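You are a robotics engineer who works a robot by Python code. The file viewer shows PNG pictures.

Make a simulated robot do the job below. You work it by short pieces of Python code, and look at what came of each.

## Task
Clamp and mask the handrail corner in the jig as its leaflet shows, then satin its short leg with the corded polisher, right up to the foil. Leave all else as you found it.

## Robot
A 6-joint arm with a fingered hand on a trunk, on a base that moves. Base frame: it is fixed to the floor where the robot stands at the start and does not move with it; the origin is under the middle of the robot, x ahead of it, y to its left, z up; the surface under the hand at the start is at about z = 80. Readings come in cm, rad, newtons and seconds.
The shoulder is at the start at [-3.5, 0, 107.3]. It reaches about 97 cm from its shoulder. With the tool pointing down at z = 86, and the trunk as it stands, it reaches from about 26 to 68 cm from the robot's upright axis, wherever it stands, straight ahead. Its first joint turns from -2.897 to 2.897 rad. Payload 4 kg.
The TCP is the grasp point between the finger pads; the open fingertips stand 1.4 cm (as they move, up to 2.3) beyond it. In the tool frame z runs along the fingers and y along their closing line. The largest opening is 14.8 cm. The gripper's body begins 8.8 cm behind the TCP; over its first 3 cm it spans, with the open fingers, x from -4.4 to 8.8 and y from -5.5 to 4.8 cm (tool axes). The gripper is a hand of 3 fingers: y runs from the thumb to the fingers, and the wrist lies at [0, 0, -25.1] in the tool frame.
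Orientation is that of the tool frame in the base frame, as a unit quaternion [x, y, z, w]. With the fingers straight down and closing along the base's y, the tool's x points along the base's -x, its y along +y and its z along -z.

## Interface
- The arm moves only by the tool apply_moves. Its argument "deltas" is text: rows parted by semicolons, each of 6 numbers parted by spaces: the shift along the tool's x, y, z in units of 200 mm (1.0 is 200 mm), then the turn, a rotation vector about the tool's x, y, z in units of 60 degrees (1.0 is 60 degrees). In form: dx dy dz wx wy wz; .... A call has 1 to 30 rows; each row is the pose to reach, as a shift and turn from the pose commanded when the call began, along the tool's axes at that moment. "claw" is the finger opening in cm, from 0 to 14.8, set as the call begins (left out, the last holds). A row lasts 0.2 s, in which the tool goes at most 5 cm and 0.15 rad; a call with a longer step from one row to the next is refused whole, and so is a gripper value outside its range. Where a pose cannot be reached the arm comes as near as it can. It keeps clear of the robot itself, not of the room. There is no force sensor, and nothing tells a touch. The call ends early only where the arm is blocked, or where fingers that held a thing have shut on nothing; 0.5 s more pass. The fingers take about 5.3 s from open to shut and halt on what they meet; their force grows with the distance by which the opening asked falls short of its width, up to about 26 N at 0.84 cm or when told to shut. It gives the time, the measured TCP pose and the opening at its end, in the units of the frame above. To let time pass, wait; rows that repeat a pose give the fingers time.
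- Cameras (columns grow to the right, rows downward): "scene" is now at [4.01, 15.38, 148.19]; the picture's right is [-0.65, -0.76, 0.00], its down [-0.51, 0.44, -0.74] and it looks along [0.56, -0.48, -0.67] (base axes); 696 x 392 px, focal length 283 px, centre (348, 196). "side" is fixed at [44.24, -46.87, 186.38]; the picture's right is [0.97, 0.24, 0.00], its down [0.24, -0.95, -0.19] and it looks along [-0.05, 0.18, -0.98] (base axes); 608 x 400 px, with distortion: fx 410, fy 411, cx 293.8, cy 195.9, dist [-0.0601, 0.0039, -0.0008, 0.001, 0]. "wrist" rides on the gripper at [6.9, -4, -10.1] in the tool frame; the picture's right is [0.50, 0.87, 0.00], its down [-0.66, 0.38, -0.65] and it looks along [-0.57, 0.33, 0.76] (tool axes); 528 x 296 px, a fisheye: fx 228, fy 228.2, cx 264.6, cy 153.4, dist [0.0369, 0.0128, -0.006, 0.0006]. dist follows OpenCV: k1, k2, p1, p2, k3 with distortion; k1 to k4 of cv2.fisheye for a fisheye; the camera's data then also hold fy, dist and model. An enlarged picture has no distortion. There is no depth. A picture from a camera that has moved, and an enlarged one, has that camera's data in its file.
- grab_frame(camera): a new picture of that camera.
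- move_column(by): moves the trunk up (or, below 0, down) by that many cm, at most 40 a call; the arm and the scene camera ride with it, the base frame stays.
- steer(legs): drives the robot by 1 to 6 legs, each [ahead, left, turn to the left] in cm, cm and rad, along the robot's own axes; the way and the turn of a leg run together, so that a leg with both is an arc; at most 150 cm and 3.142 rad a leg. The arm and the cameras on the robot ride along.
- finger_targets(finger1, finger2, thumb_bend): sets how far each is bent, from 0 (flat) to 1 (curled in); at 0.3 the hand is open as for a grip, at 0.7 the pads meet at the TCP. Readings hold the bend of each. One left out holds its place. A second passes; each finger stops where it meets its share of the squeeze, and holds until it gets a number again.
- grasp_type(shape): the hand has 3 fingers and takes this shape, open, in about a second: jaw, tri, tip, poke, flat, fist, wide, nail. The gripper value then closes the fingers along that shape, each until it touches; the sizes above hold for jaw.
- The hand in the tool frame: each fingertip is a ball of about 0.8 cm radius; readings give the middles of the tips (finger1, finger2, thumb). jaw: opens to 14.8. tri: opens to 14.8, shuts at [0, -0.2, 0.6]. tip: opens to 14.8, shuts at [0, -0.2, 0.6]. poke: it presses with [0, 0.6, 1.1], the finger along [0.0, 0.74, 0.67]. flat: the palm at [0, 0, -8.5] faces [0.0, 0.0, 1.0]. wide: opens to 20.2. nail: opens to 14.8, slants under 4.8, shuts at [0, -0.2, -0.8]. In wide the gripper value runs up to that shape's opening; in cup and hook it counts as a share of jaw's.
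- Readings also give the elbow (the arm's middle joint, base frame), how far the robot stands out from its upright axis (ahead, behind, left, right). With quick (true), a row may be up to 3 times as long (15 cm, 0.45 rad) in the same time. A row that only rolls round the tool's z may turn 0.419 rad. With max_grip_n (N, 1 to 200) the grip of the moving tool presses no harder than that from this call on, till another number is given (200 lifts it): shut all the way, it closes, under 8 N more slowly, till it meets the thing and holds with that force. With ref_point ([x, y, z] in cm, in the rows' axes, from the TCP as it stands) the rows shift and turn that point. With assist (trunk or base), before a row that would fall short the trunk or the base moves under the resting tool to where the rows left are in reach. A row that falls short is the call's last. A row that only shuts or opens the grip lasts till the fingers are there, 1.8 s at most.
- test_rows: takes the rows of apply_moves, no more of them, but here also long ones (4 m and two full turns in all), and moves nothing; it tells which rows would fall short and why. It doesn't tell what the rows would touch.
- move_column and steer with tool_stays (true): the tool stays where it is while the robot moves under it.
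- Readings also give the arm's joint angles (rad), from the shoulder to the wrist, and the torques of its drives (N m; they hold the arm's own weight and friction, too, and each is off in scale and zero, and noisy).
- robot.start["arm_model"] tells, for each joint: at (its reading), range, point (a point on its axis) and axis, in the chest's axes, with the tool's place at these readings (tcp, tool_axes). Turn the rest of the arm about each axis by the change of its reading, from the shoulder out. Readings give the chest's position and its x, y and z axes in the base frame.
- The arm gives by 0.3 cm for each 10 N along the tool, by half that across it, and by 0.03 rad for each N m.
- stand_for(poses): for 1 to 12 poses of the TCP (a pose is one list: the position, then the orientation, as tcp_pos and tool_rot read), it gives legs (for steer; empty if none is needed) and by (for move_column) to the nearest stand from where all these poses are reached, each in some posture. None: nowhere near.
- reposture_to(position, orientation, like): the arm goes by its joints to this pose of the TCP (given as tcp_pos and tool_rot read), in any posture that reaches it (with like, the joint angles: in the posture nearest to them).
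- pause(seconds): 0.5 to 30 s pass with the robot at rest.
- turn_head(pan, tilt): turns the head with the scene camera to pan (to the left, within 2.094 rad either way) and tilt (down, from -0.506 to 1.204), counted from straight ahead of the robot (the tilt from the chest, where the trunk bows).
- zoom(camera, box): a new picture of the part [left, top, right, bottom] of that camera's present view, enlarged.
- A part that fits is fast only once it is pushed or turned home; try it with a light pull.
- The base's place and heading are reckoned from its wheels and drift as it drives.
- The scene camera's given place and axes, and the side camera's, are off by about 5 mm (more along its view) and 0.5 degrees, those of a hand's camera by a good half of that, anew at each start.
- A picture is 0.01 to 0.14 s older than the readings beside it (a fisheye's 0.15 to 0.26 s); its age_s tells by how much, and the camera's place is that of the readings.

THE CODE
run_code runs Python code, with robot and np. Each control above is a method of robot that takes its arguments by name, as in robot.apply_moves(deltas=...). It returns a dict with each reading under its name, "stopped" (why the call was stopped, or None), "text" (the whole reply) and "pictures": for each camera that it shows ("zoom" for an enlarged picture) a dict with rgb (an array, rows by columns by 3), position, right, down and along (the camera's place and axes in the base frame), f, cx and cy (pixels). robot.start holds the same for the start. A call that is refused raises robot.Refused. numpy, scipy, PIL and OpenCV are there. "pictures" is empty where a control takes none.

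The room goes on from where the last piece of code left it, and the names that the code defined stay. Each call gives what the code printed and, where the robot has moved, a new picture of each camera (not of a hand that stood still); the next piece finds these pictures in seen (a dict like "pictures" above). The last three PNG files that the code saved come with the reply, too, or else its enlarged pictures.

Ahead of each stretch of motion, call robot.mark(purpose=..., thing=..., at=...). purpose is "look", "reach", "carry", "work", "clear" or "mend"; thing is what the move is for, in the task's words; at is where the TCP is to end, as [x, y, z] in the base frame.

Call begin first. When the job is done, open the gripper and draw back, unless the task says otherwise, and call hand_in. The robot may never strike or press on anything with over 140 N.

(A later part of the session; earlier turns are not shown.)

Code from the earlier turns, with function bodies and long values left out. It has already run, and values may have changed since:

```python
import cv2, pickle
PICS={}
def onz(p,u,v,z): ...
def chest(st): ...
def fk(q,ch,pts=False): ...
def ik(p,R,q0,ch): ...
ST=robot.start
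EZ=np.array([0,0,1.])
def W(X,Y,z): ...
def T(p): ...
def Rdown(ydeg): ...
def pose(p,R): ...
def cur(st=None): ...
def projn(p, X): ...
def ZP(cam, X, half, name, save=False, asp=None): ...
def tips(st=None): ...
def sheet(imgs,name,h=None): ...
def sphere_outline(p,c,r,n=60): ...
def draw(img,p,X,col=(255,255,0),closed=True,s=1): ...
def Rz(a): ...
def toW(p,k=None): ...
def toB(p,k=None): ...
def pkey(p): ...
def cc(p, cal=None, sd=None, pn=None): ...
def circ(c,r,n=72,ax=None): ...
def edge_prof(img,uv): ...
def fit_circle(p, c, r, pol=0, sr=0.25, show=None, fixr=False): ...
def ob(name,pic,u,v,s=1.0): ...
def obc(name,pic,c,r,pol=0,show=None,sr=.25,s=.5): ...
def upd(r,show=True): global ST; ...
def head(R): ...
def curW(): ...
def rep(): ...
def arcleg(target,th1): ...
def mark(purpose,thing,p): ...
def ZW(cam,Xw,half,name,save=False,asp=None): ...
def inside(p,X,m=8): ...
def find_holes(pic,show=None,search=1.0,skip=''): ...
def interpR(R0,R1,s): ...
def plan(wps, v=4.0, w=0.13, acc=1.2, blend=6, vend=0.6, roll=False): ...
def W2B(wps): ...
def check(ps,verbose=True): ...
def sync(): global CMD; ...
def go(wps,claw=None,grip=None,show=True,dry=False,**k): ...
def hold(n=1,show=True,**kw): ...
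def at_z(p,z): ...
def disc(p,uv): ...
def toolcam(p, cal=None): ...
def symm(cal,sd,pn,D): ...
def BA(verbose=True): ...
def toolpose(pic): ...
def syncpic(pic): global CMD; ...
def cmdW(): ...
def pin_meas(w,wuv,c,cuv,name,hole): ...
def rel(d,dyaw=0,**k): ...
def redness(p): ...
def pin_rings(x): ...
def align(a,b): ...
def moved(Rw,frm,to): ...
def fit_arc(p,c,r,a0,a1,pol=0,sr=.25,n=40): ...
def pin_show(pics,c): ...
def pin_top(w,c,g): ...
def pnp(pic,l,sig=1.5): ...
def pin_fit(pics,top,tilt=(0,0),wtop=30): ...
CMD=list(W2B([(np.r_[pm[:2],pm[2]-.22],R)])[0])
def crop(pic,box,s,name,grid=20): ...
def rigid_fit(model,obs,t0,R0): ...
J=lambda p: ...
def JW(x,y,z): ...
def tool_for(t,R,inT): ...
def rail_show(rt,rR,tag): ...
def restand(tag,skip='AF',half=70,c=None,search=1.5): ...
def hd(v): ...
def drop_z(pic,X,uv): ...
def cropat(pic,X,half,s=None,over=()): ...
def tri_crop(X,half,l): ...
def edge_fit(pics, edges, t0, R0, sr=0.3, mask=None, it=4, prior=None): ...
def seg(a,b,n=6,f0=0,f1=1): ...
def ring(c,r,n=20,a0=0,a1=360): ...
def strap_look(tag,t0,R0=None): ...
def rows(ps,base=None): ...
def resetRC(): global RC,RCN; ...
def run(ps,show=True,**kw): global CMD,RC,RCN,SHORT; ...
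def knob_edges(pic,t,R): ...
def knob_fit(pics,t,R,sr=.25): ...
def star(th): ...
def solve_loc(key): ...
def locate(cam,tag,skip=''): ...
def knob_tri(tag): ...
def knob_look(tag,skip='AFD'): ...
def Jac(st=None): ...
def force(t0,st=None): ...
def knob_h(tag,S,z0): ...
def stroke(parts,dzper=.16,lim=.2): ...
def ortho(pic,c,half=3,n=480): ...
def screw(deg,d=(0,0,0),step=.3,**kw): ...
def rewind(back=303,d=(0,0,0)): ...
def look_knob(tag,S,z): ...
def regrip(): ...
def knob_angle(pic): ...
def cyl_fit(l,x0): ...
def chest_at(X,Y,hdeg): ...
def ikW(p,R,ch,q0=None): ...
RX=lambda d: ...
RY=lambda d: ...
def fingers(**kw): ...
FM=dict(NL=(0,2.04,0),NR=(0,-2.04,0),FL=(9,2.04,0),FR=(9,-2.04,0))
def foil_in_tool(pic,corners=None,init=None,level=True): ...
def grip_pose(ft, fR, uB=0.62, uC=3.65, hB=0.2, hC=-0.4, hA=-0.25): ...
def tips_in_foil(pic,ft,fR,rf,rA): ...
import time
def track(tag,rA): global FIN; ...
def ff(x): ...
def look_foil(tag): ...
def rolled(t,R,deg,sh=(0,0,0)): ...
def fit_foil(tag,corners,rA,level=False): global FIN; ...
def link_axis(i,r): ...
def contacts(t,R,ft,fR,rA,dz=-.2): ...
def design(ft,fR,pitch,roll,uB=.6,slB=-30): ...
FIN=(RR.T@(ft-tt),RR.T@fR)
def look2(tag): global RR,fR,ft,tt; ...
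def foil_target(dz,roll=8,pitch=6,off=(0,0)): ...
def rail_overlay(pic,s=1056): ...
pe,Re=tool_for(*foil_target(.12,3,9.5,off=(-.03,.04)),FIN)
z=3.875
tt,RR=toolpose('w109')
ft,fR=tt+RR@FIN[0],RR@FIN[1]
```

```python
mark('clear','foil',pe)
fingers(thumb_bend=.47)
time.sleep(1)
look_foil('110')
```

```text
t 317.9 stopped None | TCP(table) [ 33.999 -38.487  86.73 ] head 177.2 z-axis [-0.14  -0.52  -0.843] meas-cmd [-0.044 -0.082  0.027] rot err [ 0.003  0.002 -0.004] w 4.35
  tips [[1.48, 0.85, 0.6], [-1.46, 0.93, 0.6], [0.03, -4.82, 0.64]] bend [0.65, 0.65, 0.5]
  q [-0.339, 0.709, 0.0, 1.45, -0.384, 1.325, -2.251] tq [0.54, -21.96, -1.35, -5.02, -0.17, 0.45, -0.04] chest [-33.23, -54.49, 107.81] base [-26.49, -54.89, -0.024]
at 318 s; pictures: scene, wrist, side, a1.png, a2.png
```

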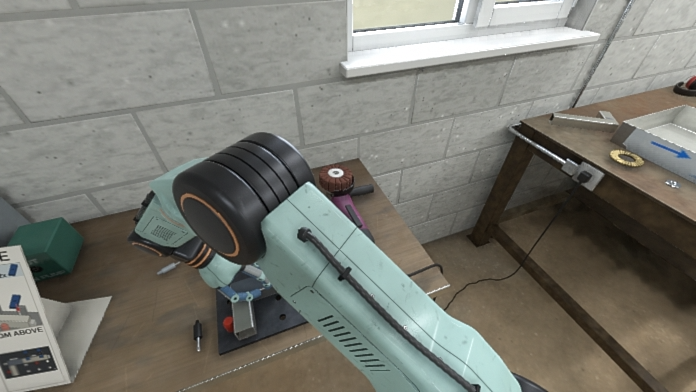

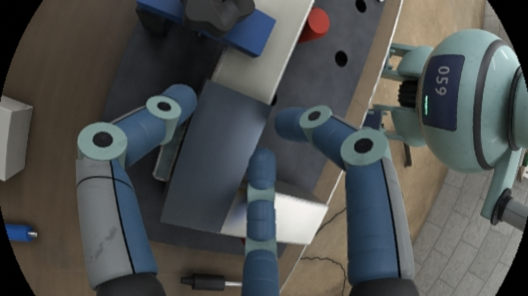

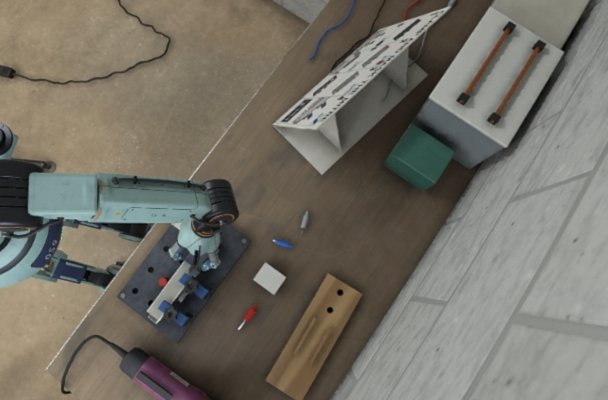

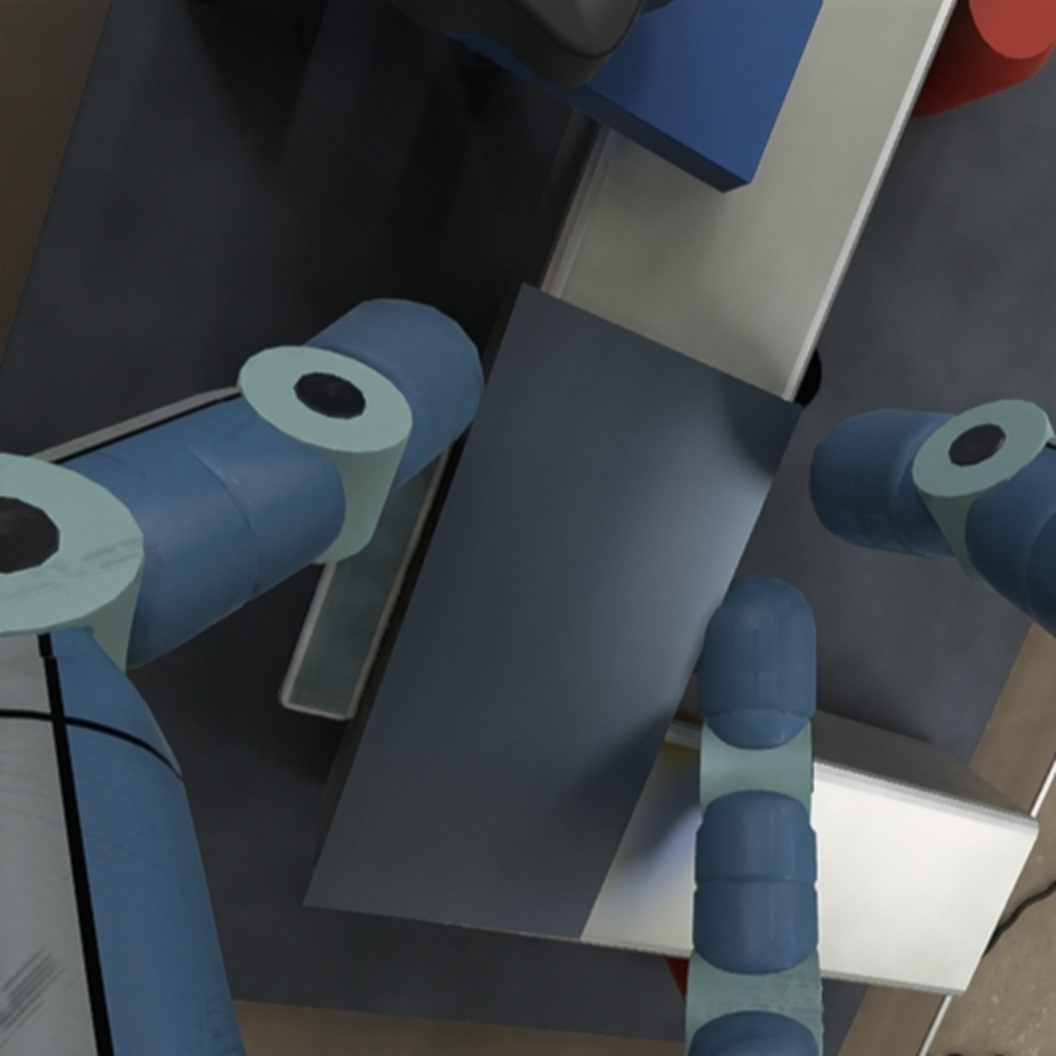

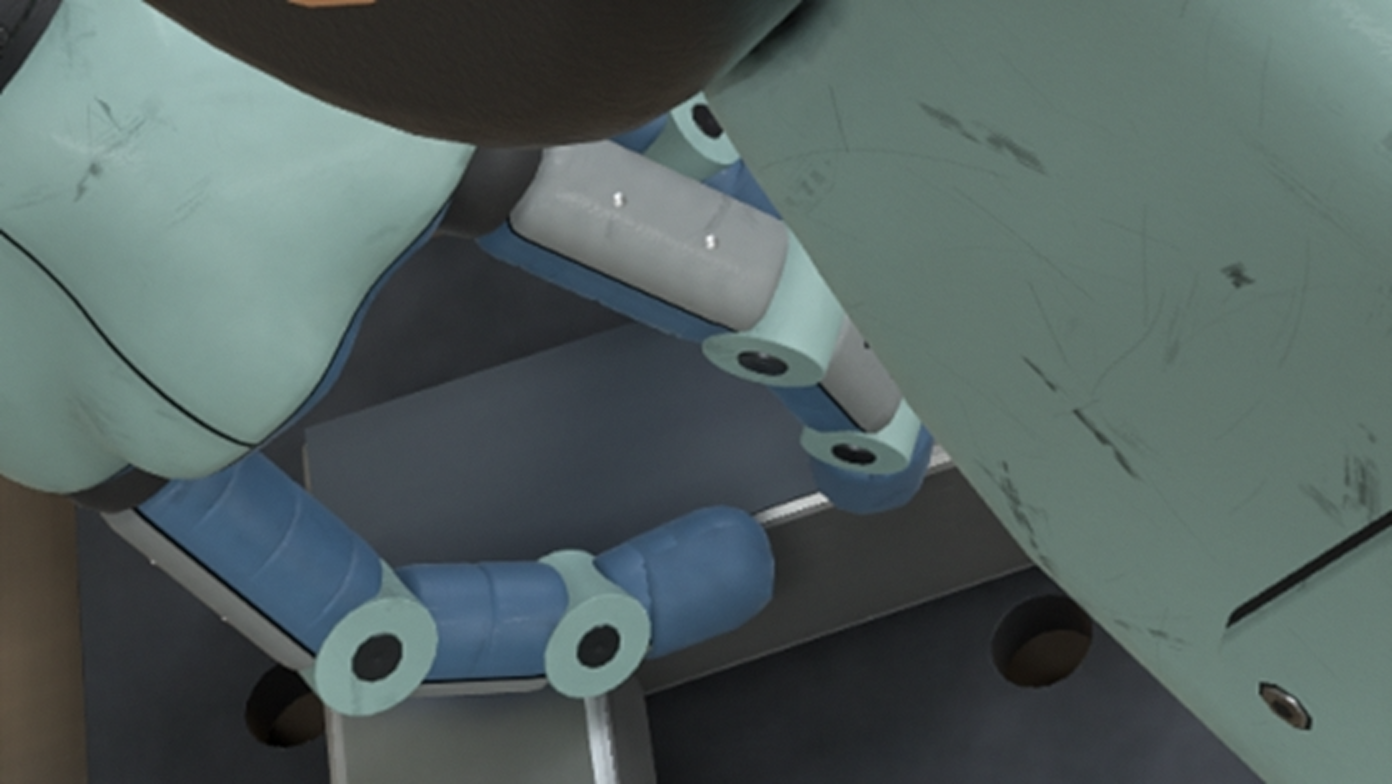

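```python
fingers(thumb_bend=.445)
look_foil('111')
```

```text
t 319.2 stopped None | TCP(table) [ 33.999 -38.487  86.73 ] head 177.2 z-axis [-0.14  -0.52  -0.843] meas-cmd [-0.044 -0.082  0.027] rot err [ 0.003  0.002 -0.004] w 5.0
  tips [[1.48, 0.85, 0.6], [-1.46, 0.93, 0.6], [0.03, -5.42, 0.69]] bend [0.65, 0.65, 0.46]
  q [-0.339, 0.709, 0.0, 1.45, -0.384, 1.325, -2.251] tq [0.39, -21.88, -1.29, -4.56, -0.15, 0.48, 0.02] chest [-33.23, -54.49, 107.81] base [-26.49, -54.89, -0.024]
at 319 s; pictures: scene, wrist, side, a1.png, a2.png
```

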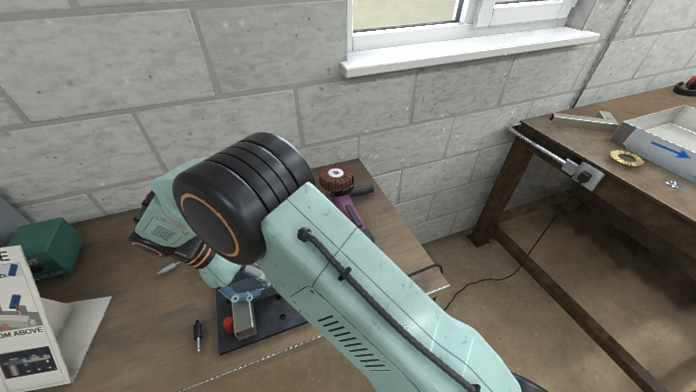

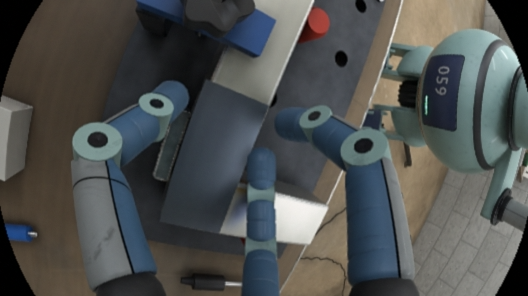

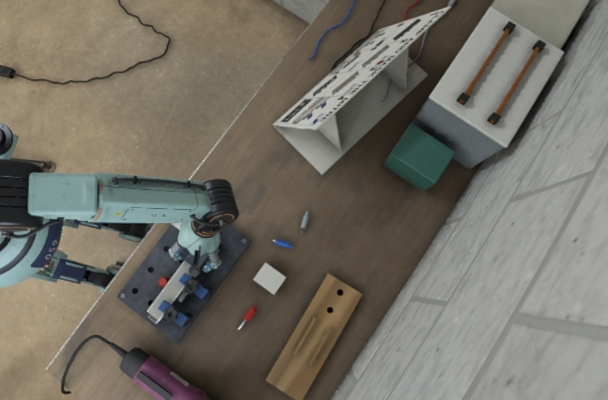

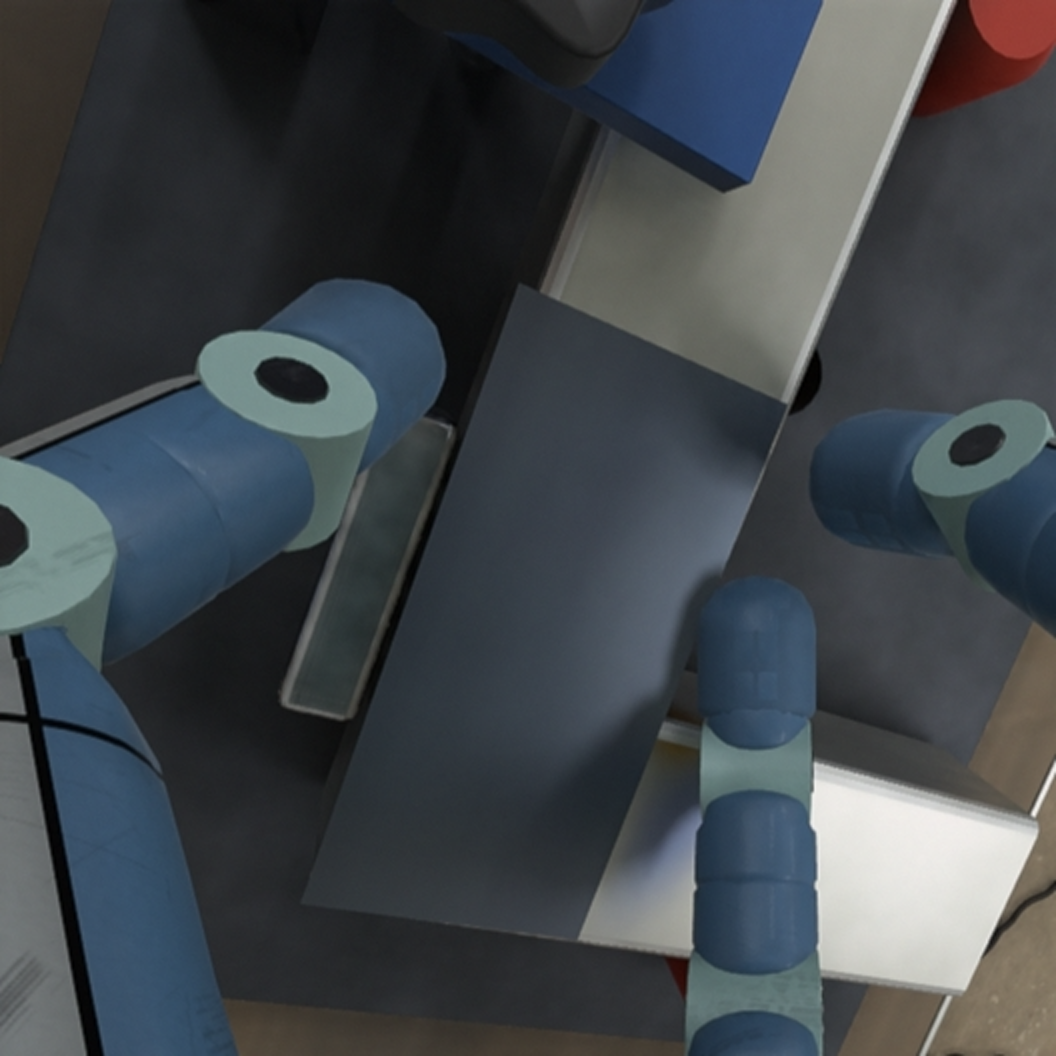

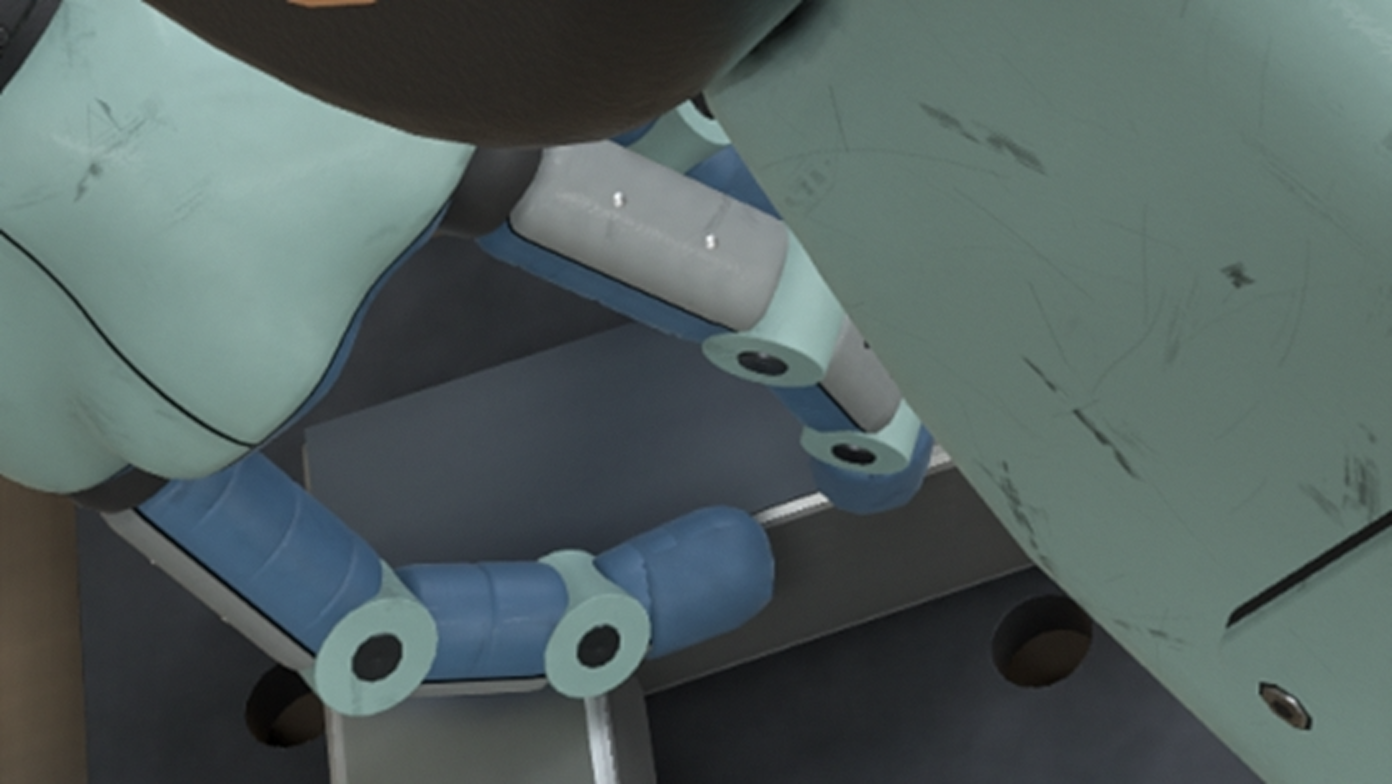

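```python
pnp('w111',[(JW(6.85,-12.59,z),(1037/2,818/2)),(JW(6.85,-16.54,z),(962/2,997/2))],sig=.7)
locate('wrist','w111h',skip='AFE')
key=pkey(PICS['w111'])
L=[(JW(6.85,-12.59,z),(1037/2,818/2)),(JW(6.85,-16.54,z),(962/2,997/2))]
# add fixed points seen in w108: fence corner and strap corner
for uv0,zz,uv1 in [((326,631),None,(281,706)),((755,168),None,(752,182))]:
    pass
p=cc('w111')
for k,uv in {'NR':(519,284),'NL':(788,403),'FL':(577,939),'FR':(302,902),'rail outer':(540,288),'rail inner':(794,401)}.items(): print(k,J(onz(p,uv[0]/2,uv[1]/2,85.35)).round(2))
a=ZW('wrist',JW(-5.2,-7.5,3.9),18,'w112');b=ZW('wrist',JW(-1.2,-7.5,3.9),18,'w113');c=ZW('wrist',JW(-3.2,-16.5,3.9),38,'w114')
sheet([a['rgb'],b['rgb'],c['rgb']],'a2',640);sheet([rail_overlay('w111')],'a1')
```

```text
pn [-0.046 -0.161  0.061  0.003 -0.001  0.002] res [ 1.3  0.4 -1.4 -0.7]
wrist used D of D [ 0.    -0.103 -0.026  0.001  0.    -0.   ] [-0.  -0.1]
NR [-5.51 -7.48  3.94]
NL [-1.34 -7.4   3.94]
FL [ -1.26 -16.56   3.94]
FR [ -5.41 -16.59   3.94]
rail outer [-5.25 -7.41  3.94]
rail inner [-1.26 -7.34  3.94]
at 319 s; pictures: a2.png, a1.png
```

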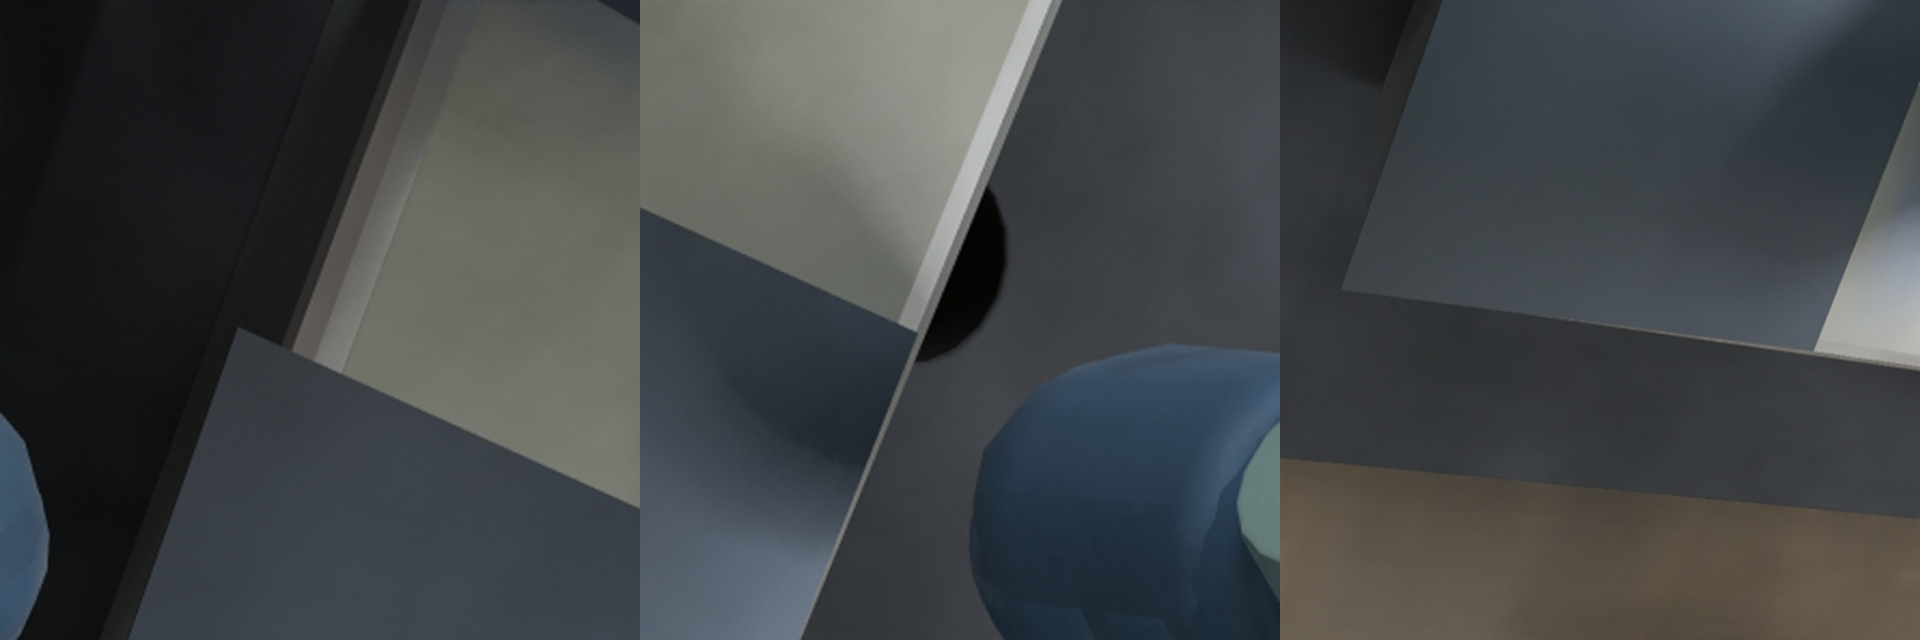

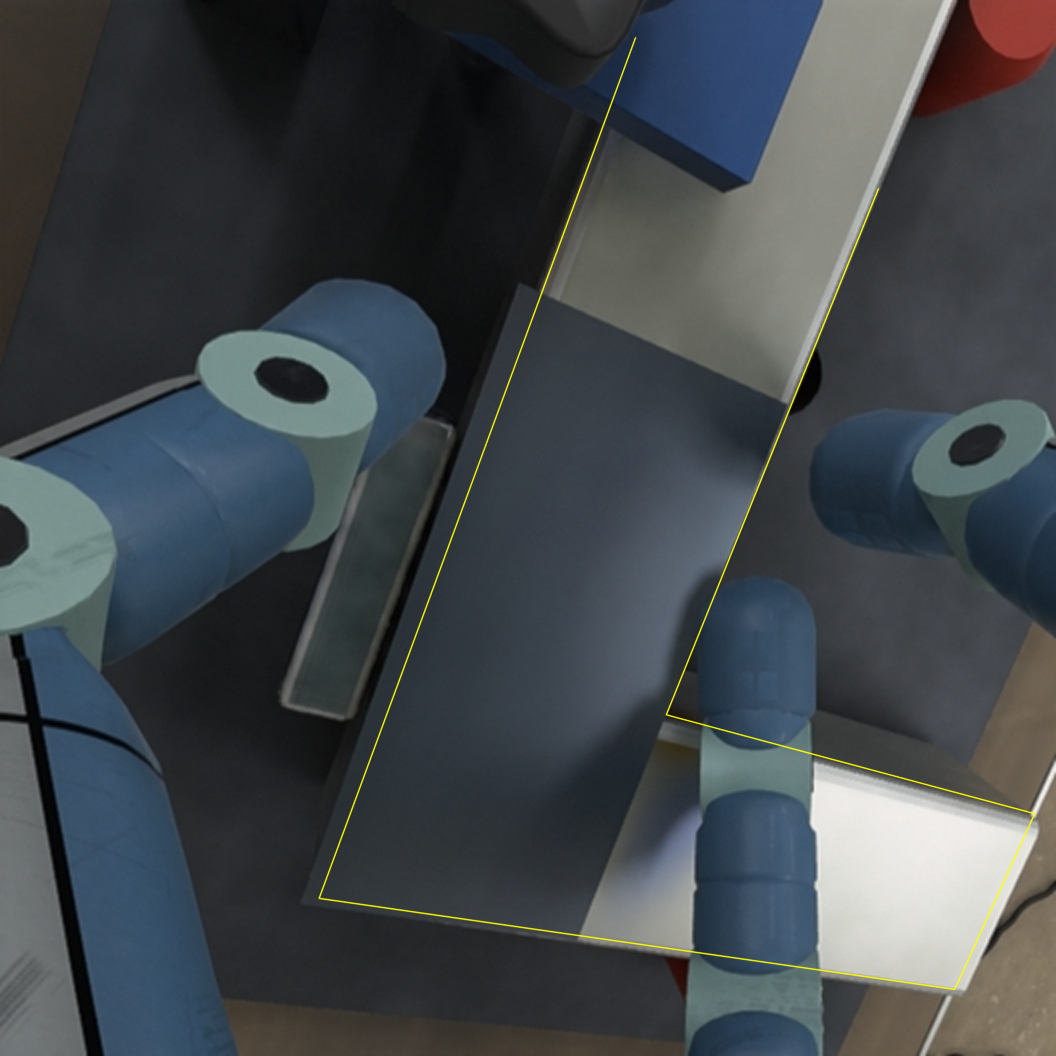

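```python
ft,fR=fit_foil('111',{'NR':(519,284),'NL':(788,403),'FL':(577,939),'FR':(302,902)},5.42)
tt,RR=toolpose('w111');print({k:J(ft+fR@v).round(2).tolist() for k,v in FM.items()})
for rA in (4.8,4.6,4.5,4.4,4.3): print(rA,contacts(tt,RR,ft,fR,rA).round(2).tolist())
```

```text
res [-0.1 -0.3 -0.1  0.4  0.1 -0.   0.1  0.   0.2  0. ]
in tool {'NL': [1.31, -0.19, 2.16], 'NR': [1.35, -4.23, 1.58], 'FL': [-6.41, 0.4, -2.43], 'FR': [-6.38, -3.64, -3.0]}
B [0.71 2.86 1.58] C [3.27 2.89 0.05] A [ 1.58 -3.34  0.03] foil [ 36.062 -40.629  85.623] [-0.017  1.    -0.01 ] [0.01 0.01 1.  ]
median res 0.004
B [0.69 2.89 1.48] C [ 3.25  2.9  -0.05] A [ 1.57 -3.33  0.01] foil [ 36.067 -40.619  85.687] [-0.015  1.    -0.011] [0.022 0.011 1.   ]
{'NL': [34.03, -40.65, 85.73], 'NR': [38.11, -40.59, 85.64], 'FL': [33.9, -31.65, 85.63], 'FR': [37.98, -31.59, 85.54]} tcp [ 34.097 -38.411  86.799]
{'NL': [-1.47, -7.46, 4.33], 'NR': [-5.55, -7.5, 4.24], 'FL': [-1.37, -16.46, 4.23], 'FR': [-5.45, -16.5, 4.14]}
4.8 [[0.8, 1.06, -63.42, 0.0], [3.36, -0.04, -8.12, 0.0], [1.72, -0.03, -19.46, 0.0]]
4.6 [[0.8, 1.06, -63.42, 0.0], [3.36, -0.04, -8.12, 0.0], [1.73, -0.2, -28.17, 0.0]]
4.5 [[0.8, 1.06, -63.42, 0.0], [3.36, -0.04, -8.12, 0.0], [1.73, -0.28, -34.72, 0.0]]
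4.4 [[0.8, 1.06, -63.42, 0.0], [3.36, -0.04, -8.12, 0.0], [1.74, -0.35, -43.58, 0.0]]
4.3 [[0.8, 1.06, -63.42, 0.0], [3.36, -0.04, -8.12, 0.0], [1.75, -0.41, -55.48, 0.0]]
at 319 s; pictures: fit.png
```

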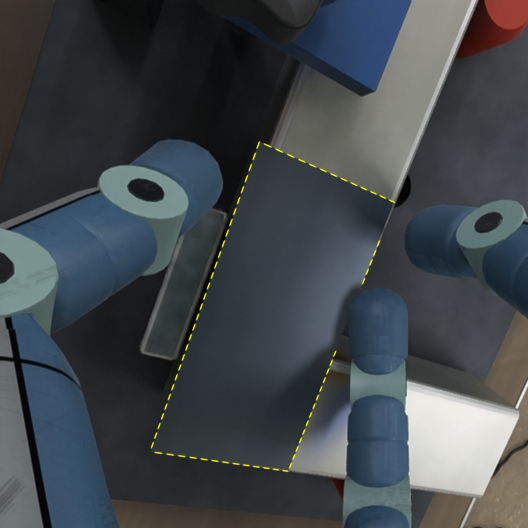

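```python
CMD[0]=toB(W(34.03,-38.46,86.68))
pc=JW(-3.35,-12.0,3.95);Rp=Rdown(179.7);pp_=pc-Rp@[0,.88,1.3]
mark('work','foil',pp_)
p0,R0=cmdW()
go([(p0+W(-.15,0,1.1),interpR(R0,Rp,.1)),(pp_+EZ*1.3,interpR(R0,Rp,.9)),(pp_+EZ*.55,Rp)],v=1.2,w=.1,acc=.4,vend=.25,blend=1.0,grip=200)
T0=np.array(ST['joint torques'])
look_foil('115')
```

```text
rows 11 max err 0.00 qmin [-0.334  0.487  0.     1.457 -0.378  0.761 -2.577] qmax [-0.188  0.699  0.     1.728 -0.046  1.317 -2.253] qend [-0.188  0.487  0.     1.728 -0.046  0.761 -2.577]
t 321.7 stopped None | TCP(table) [ 36.651 -36.071  87.21 ] head 179.7 z-axis [ 0.002  0.003 -1.   ] meas-cmd [-0.12   0.031  0.005] rot err [ 0.002 -0.003 -0.   ] w 5.21
  tips [[1.48, 0.85, 0.6], [-1.46, 0.93, 0.6], [-0.04, -5.58, 0.66]] bend [0.65, 0.65, 0.45]
  q [-0.192, 0.482, 0.0, 1.737, -0.047, 0.754, -2.573] tq [1.16, -19.41, -1.65, -4.54, 0.2, -0.01, -0.09] chest [-33.22, -54.5, 107.81] base [-26.49, -54.89, -0.024]
at 322 s; pictures: scene, wrist, side, a1.png, a2.png
```

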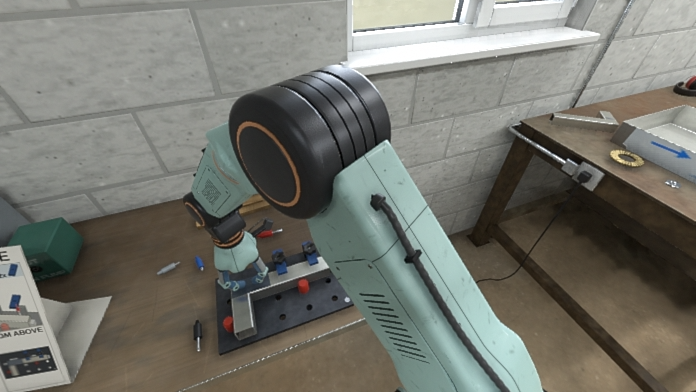

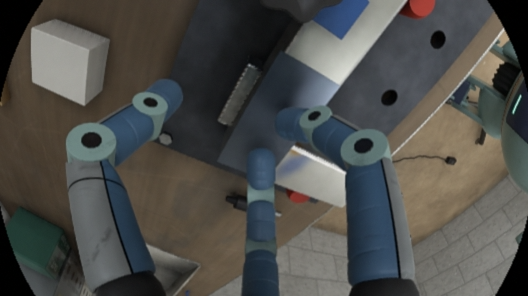

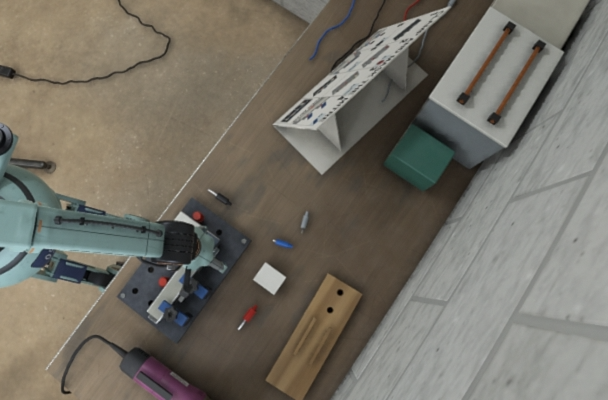

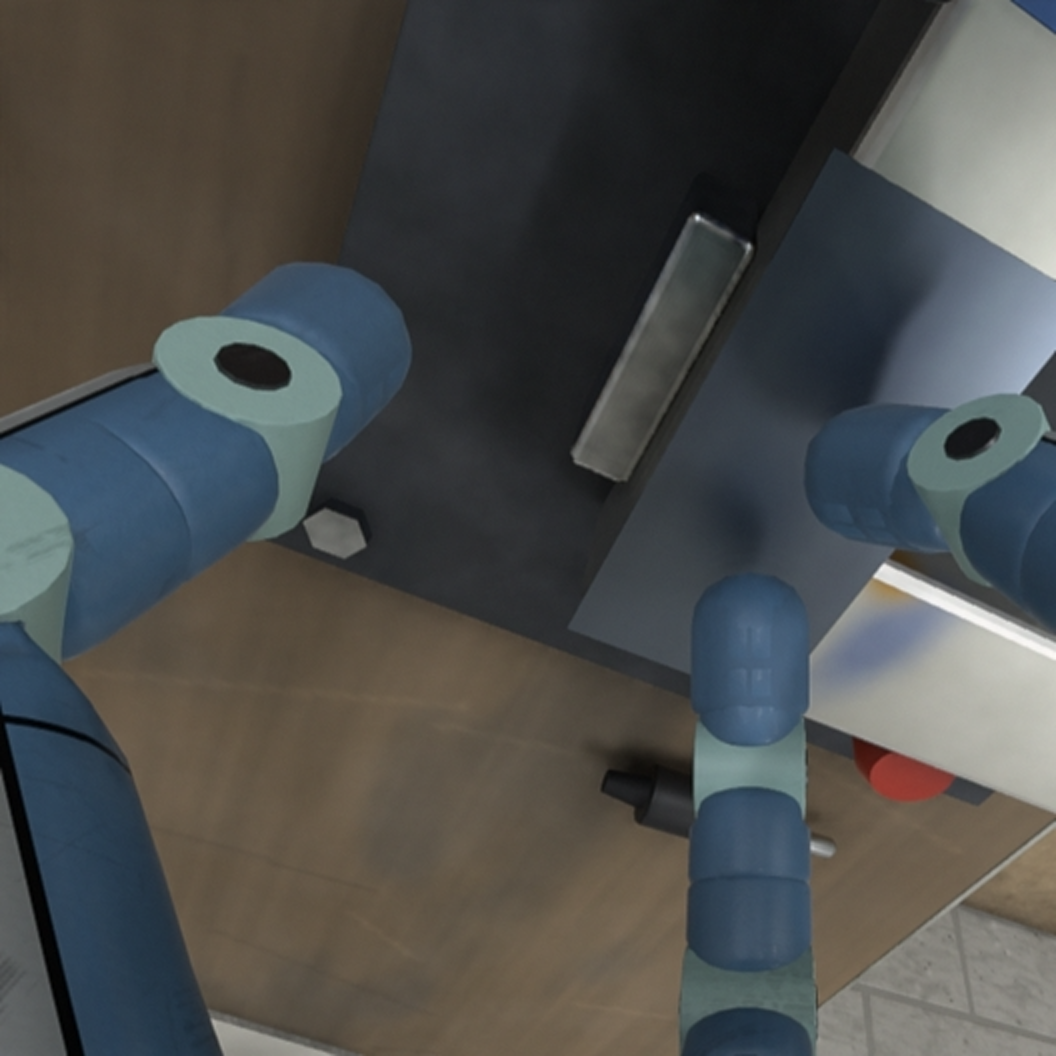

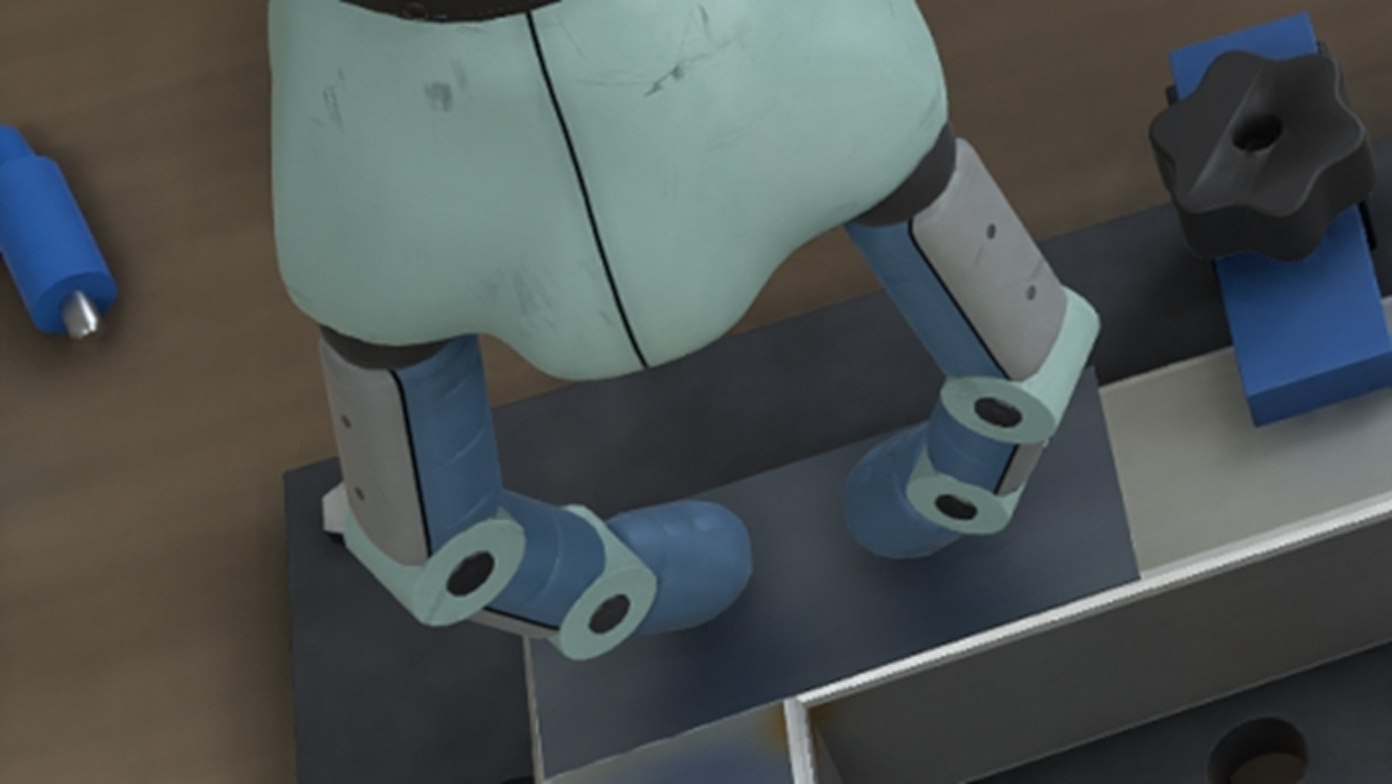

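```python
rel((0,0,-1.0),v=.35,vend=.2)
print('force',force(T0))
c=ZW('scene',JW(-3.3,-12,3.9),36,'c116');sheet([c['rgb']],'a2',784)
```

```text
rows 4 max err 0.00 qmin [-0.188  0.49   0.     1.729 -0.047  0.74  -2.576] qmax [-0.187  0.505  0.     1.732 -0.046  0.757 -2.576] qend [-0.187  0.505  0.     1.732 -0.047  0.74  -2.576]
t 322.8 stopped None | TCP(table) [ 36.631 -36.271  86.63 ] head 179.7 z-axis [ 0.001  0.002 -1.   ] meas-cmd [-0.139 -0.169  0.425] rot err [ 0.001 -0.002 -0.   ] w 5.21
  tips [[1.54, 0.89, 0.47], [-1.51, 0.92, 0.49], [-0.04, -5.58, 0.66]] bend [0.65, 0.65, 0.45]
  q [-0.188, 0.492, 0.0, 1.738, -0.045, 0.744, -2.576] tq [2.08, -13.62, -1.5, -3.05, -0.1, -0.46, -0.05] chest [-33.29, -54.55, 107.75] base [-26.49, -54.89, -0.024]
force [-2.769  0.194 11.455]
at 323 s; pictures: scene, wrist, side, a2.png
```

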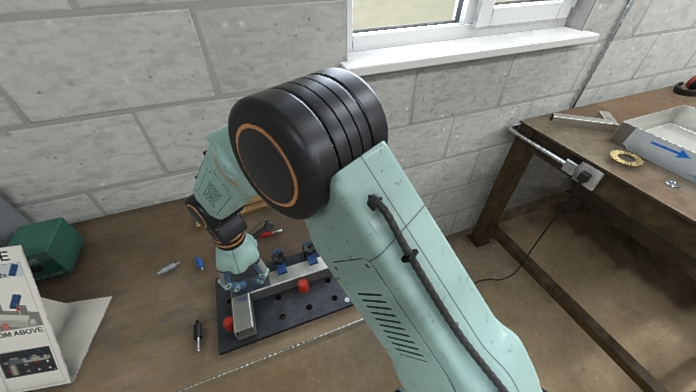

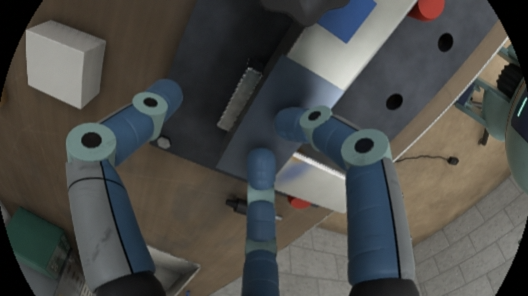

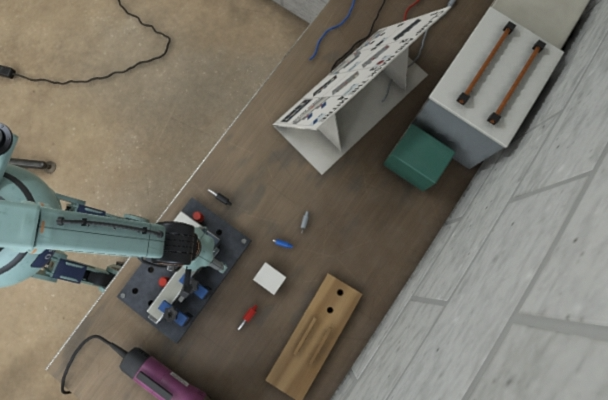

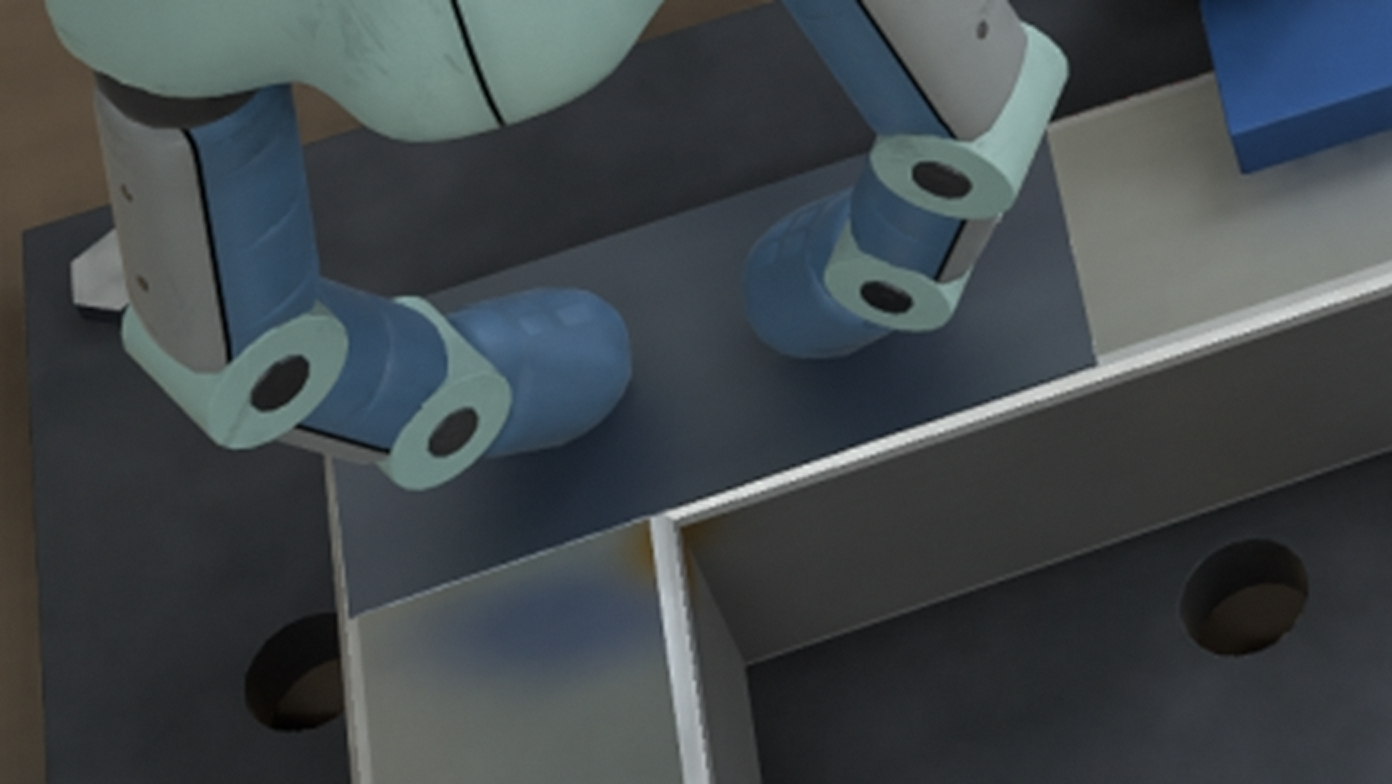

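```python
rel((-.3,0.05,.15),v=.17,vend=.17)
print('force',force(T0))
c=ZW('scene',JW(-3.3,-12,3.9),36,'c117');sheet([c['rgb']],'a2',784)
```

```text
rows 2 max err 0.00 qmin [-0.192  0.499  0.     1.733 -0.047  0.741 -2.573] qmax [-0.19   0.502  0.     1.737 -0.047  0.741 -2.571] qend [-0.192  0.499  0.     1.737 -0.047  0.741 -2.571]
t 323.6 stopped None | TCP(table) [ 36.359 -36.119  86.88 ] head 179.7 z-axis [ 0.001  0.002 -1.   ] meas-cmd [-0.112 -0.066  0.525] rot err [ 0.001 -0.002 -0.   ] w 4.92
  tips [[1.51, 0.55, 0.67], [-1.37, 0.58, 0.62], [-0.04, -5.58, 0.66]] bend [0.65, 0.66, 0.45]
  q [-0.194, 0.485, 0.0, 1.747, -0.049, 0.742, -2.569] tq [0.14, -15.47, -1.4, -2.23, 0.2, 0.0, 0.0] chest [-33.23, -54.59, 107.72] base [-26.48, -54.9, -0.024]
force [ 0.57  -0.572  7.688]
at 324 s; pictures: scene, wrist, side, a2.png
```

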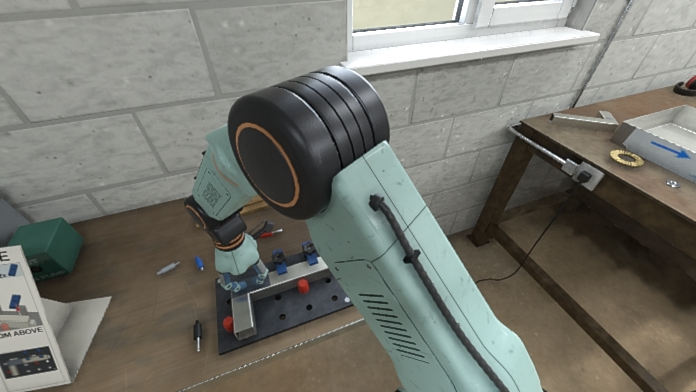

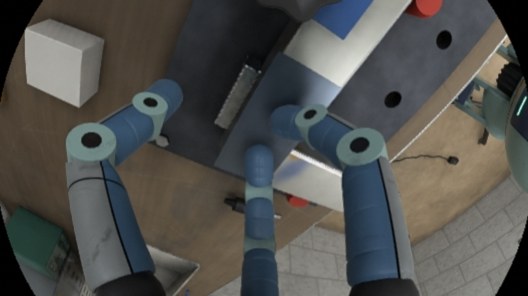

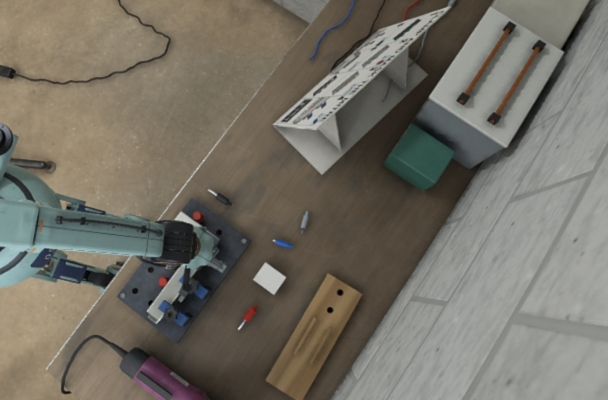

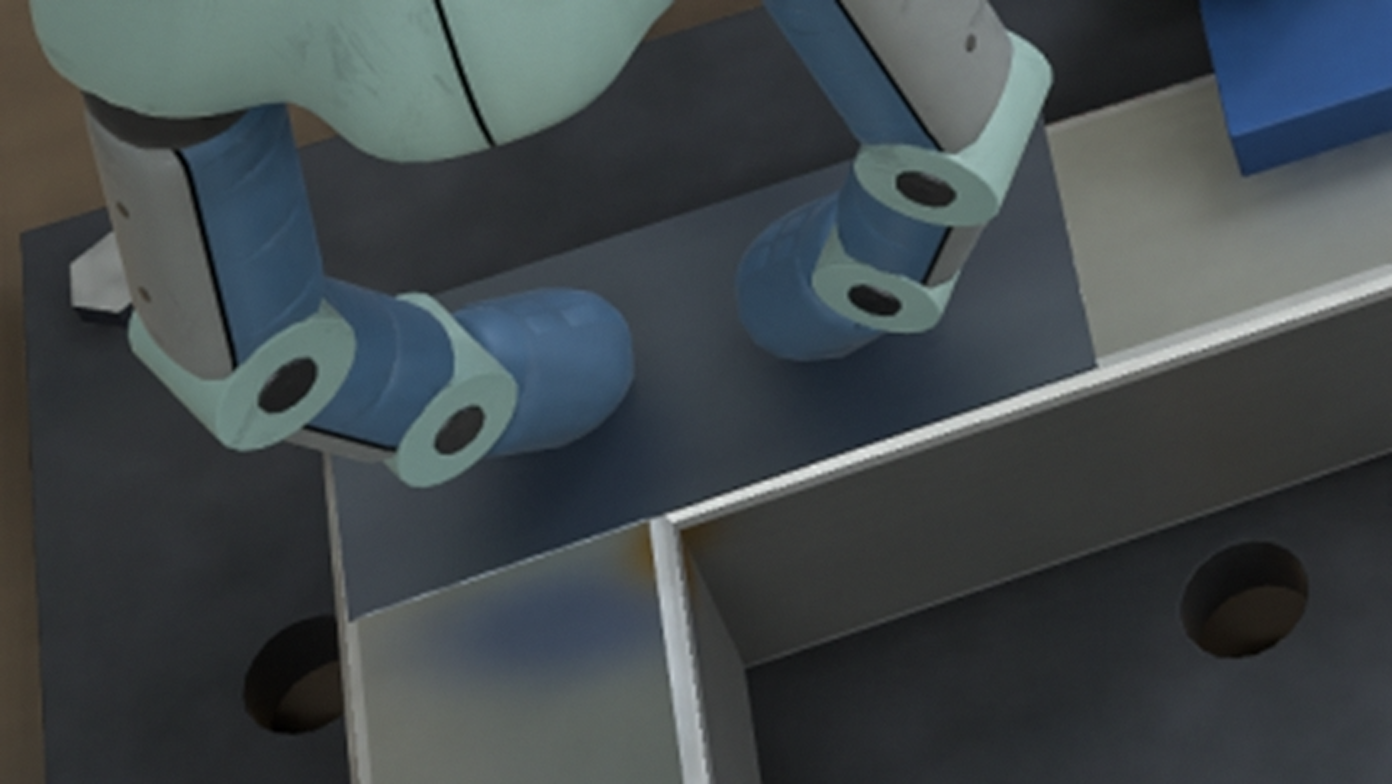

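```python
p0,R0=cmdW();mark('clear','foil',p0+EZ*5)
go([(p0+EZ*1.0,R0),(p0+EZ*5,R0)],v=1.6,acc=.3,vend=.2,blend=.3)
c=ZW('scene',JW(-3.3,-12,3.9),36,'c118');sheet([c['rgb']],'a2',784)
a=ZW('wrist',JW(-1.3,-12,3.9),85,'w118');locate('wrist','w118h',skip='AF');sheet([rail_overlay('w118')],'a1')
```

```text
rows 10 max err 0.00 qmin [-0.196  0.414  0.     1.714 -0.048  0.744 -2.572] qmax [-0.193  0.493  0.     1.739 -0.044  0.848 -2.569] qend [-0.196  0.414  0.     1.714 -0.044  0.848 -2.572]
t 325.8 stopped None | TCP(table) [ 36.395 -35.933  91.35 ] head 179.7 z-axis [ 0.002  0.003 -1.   ] meas-cmd [-0.077  0.119 -0.005] rot err [ 0.002 -0.003 -0.   ] w 5.2
  tips [[1.48, 0.91, 0.57], [-1.48, 0.95, 0.6], [-0.04, -5.58, 0.66]] bend [0.65, 0.65, 0.45]
  q [-0.197, 0.408, 0.0, 1.724, -0.045, 0.841, -2.571] tq [1.63, -18.46, -1.57, -5.15, 0.19, 0.16, -0.1] chest [-33.2, -54.57, 107.72] base [-26.49, -54.89, -0.024]
wrist used CDE of CDE [-0.134 -0.04   0.197 -0.001 -0.002 -0.003] [ 0.5 -0.6 -0.2  0.4 -0.5  0.1]
at 326 s; pictures: scene, wrist, side, a2.png, a1.png
```

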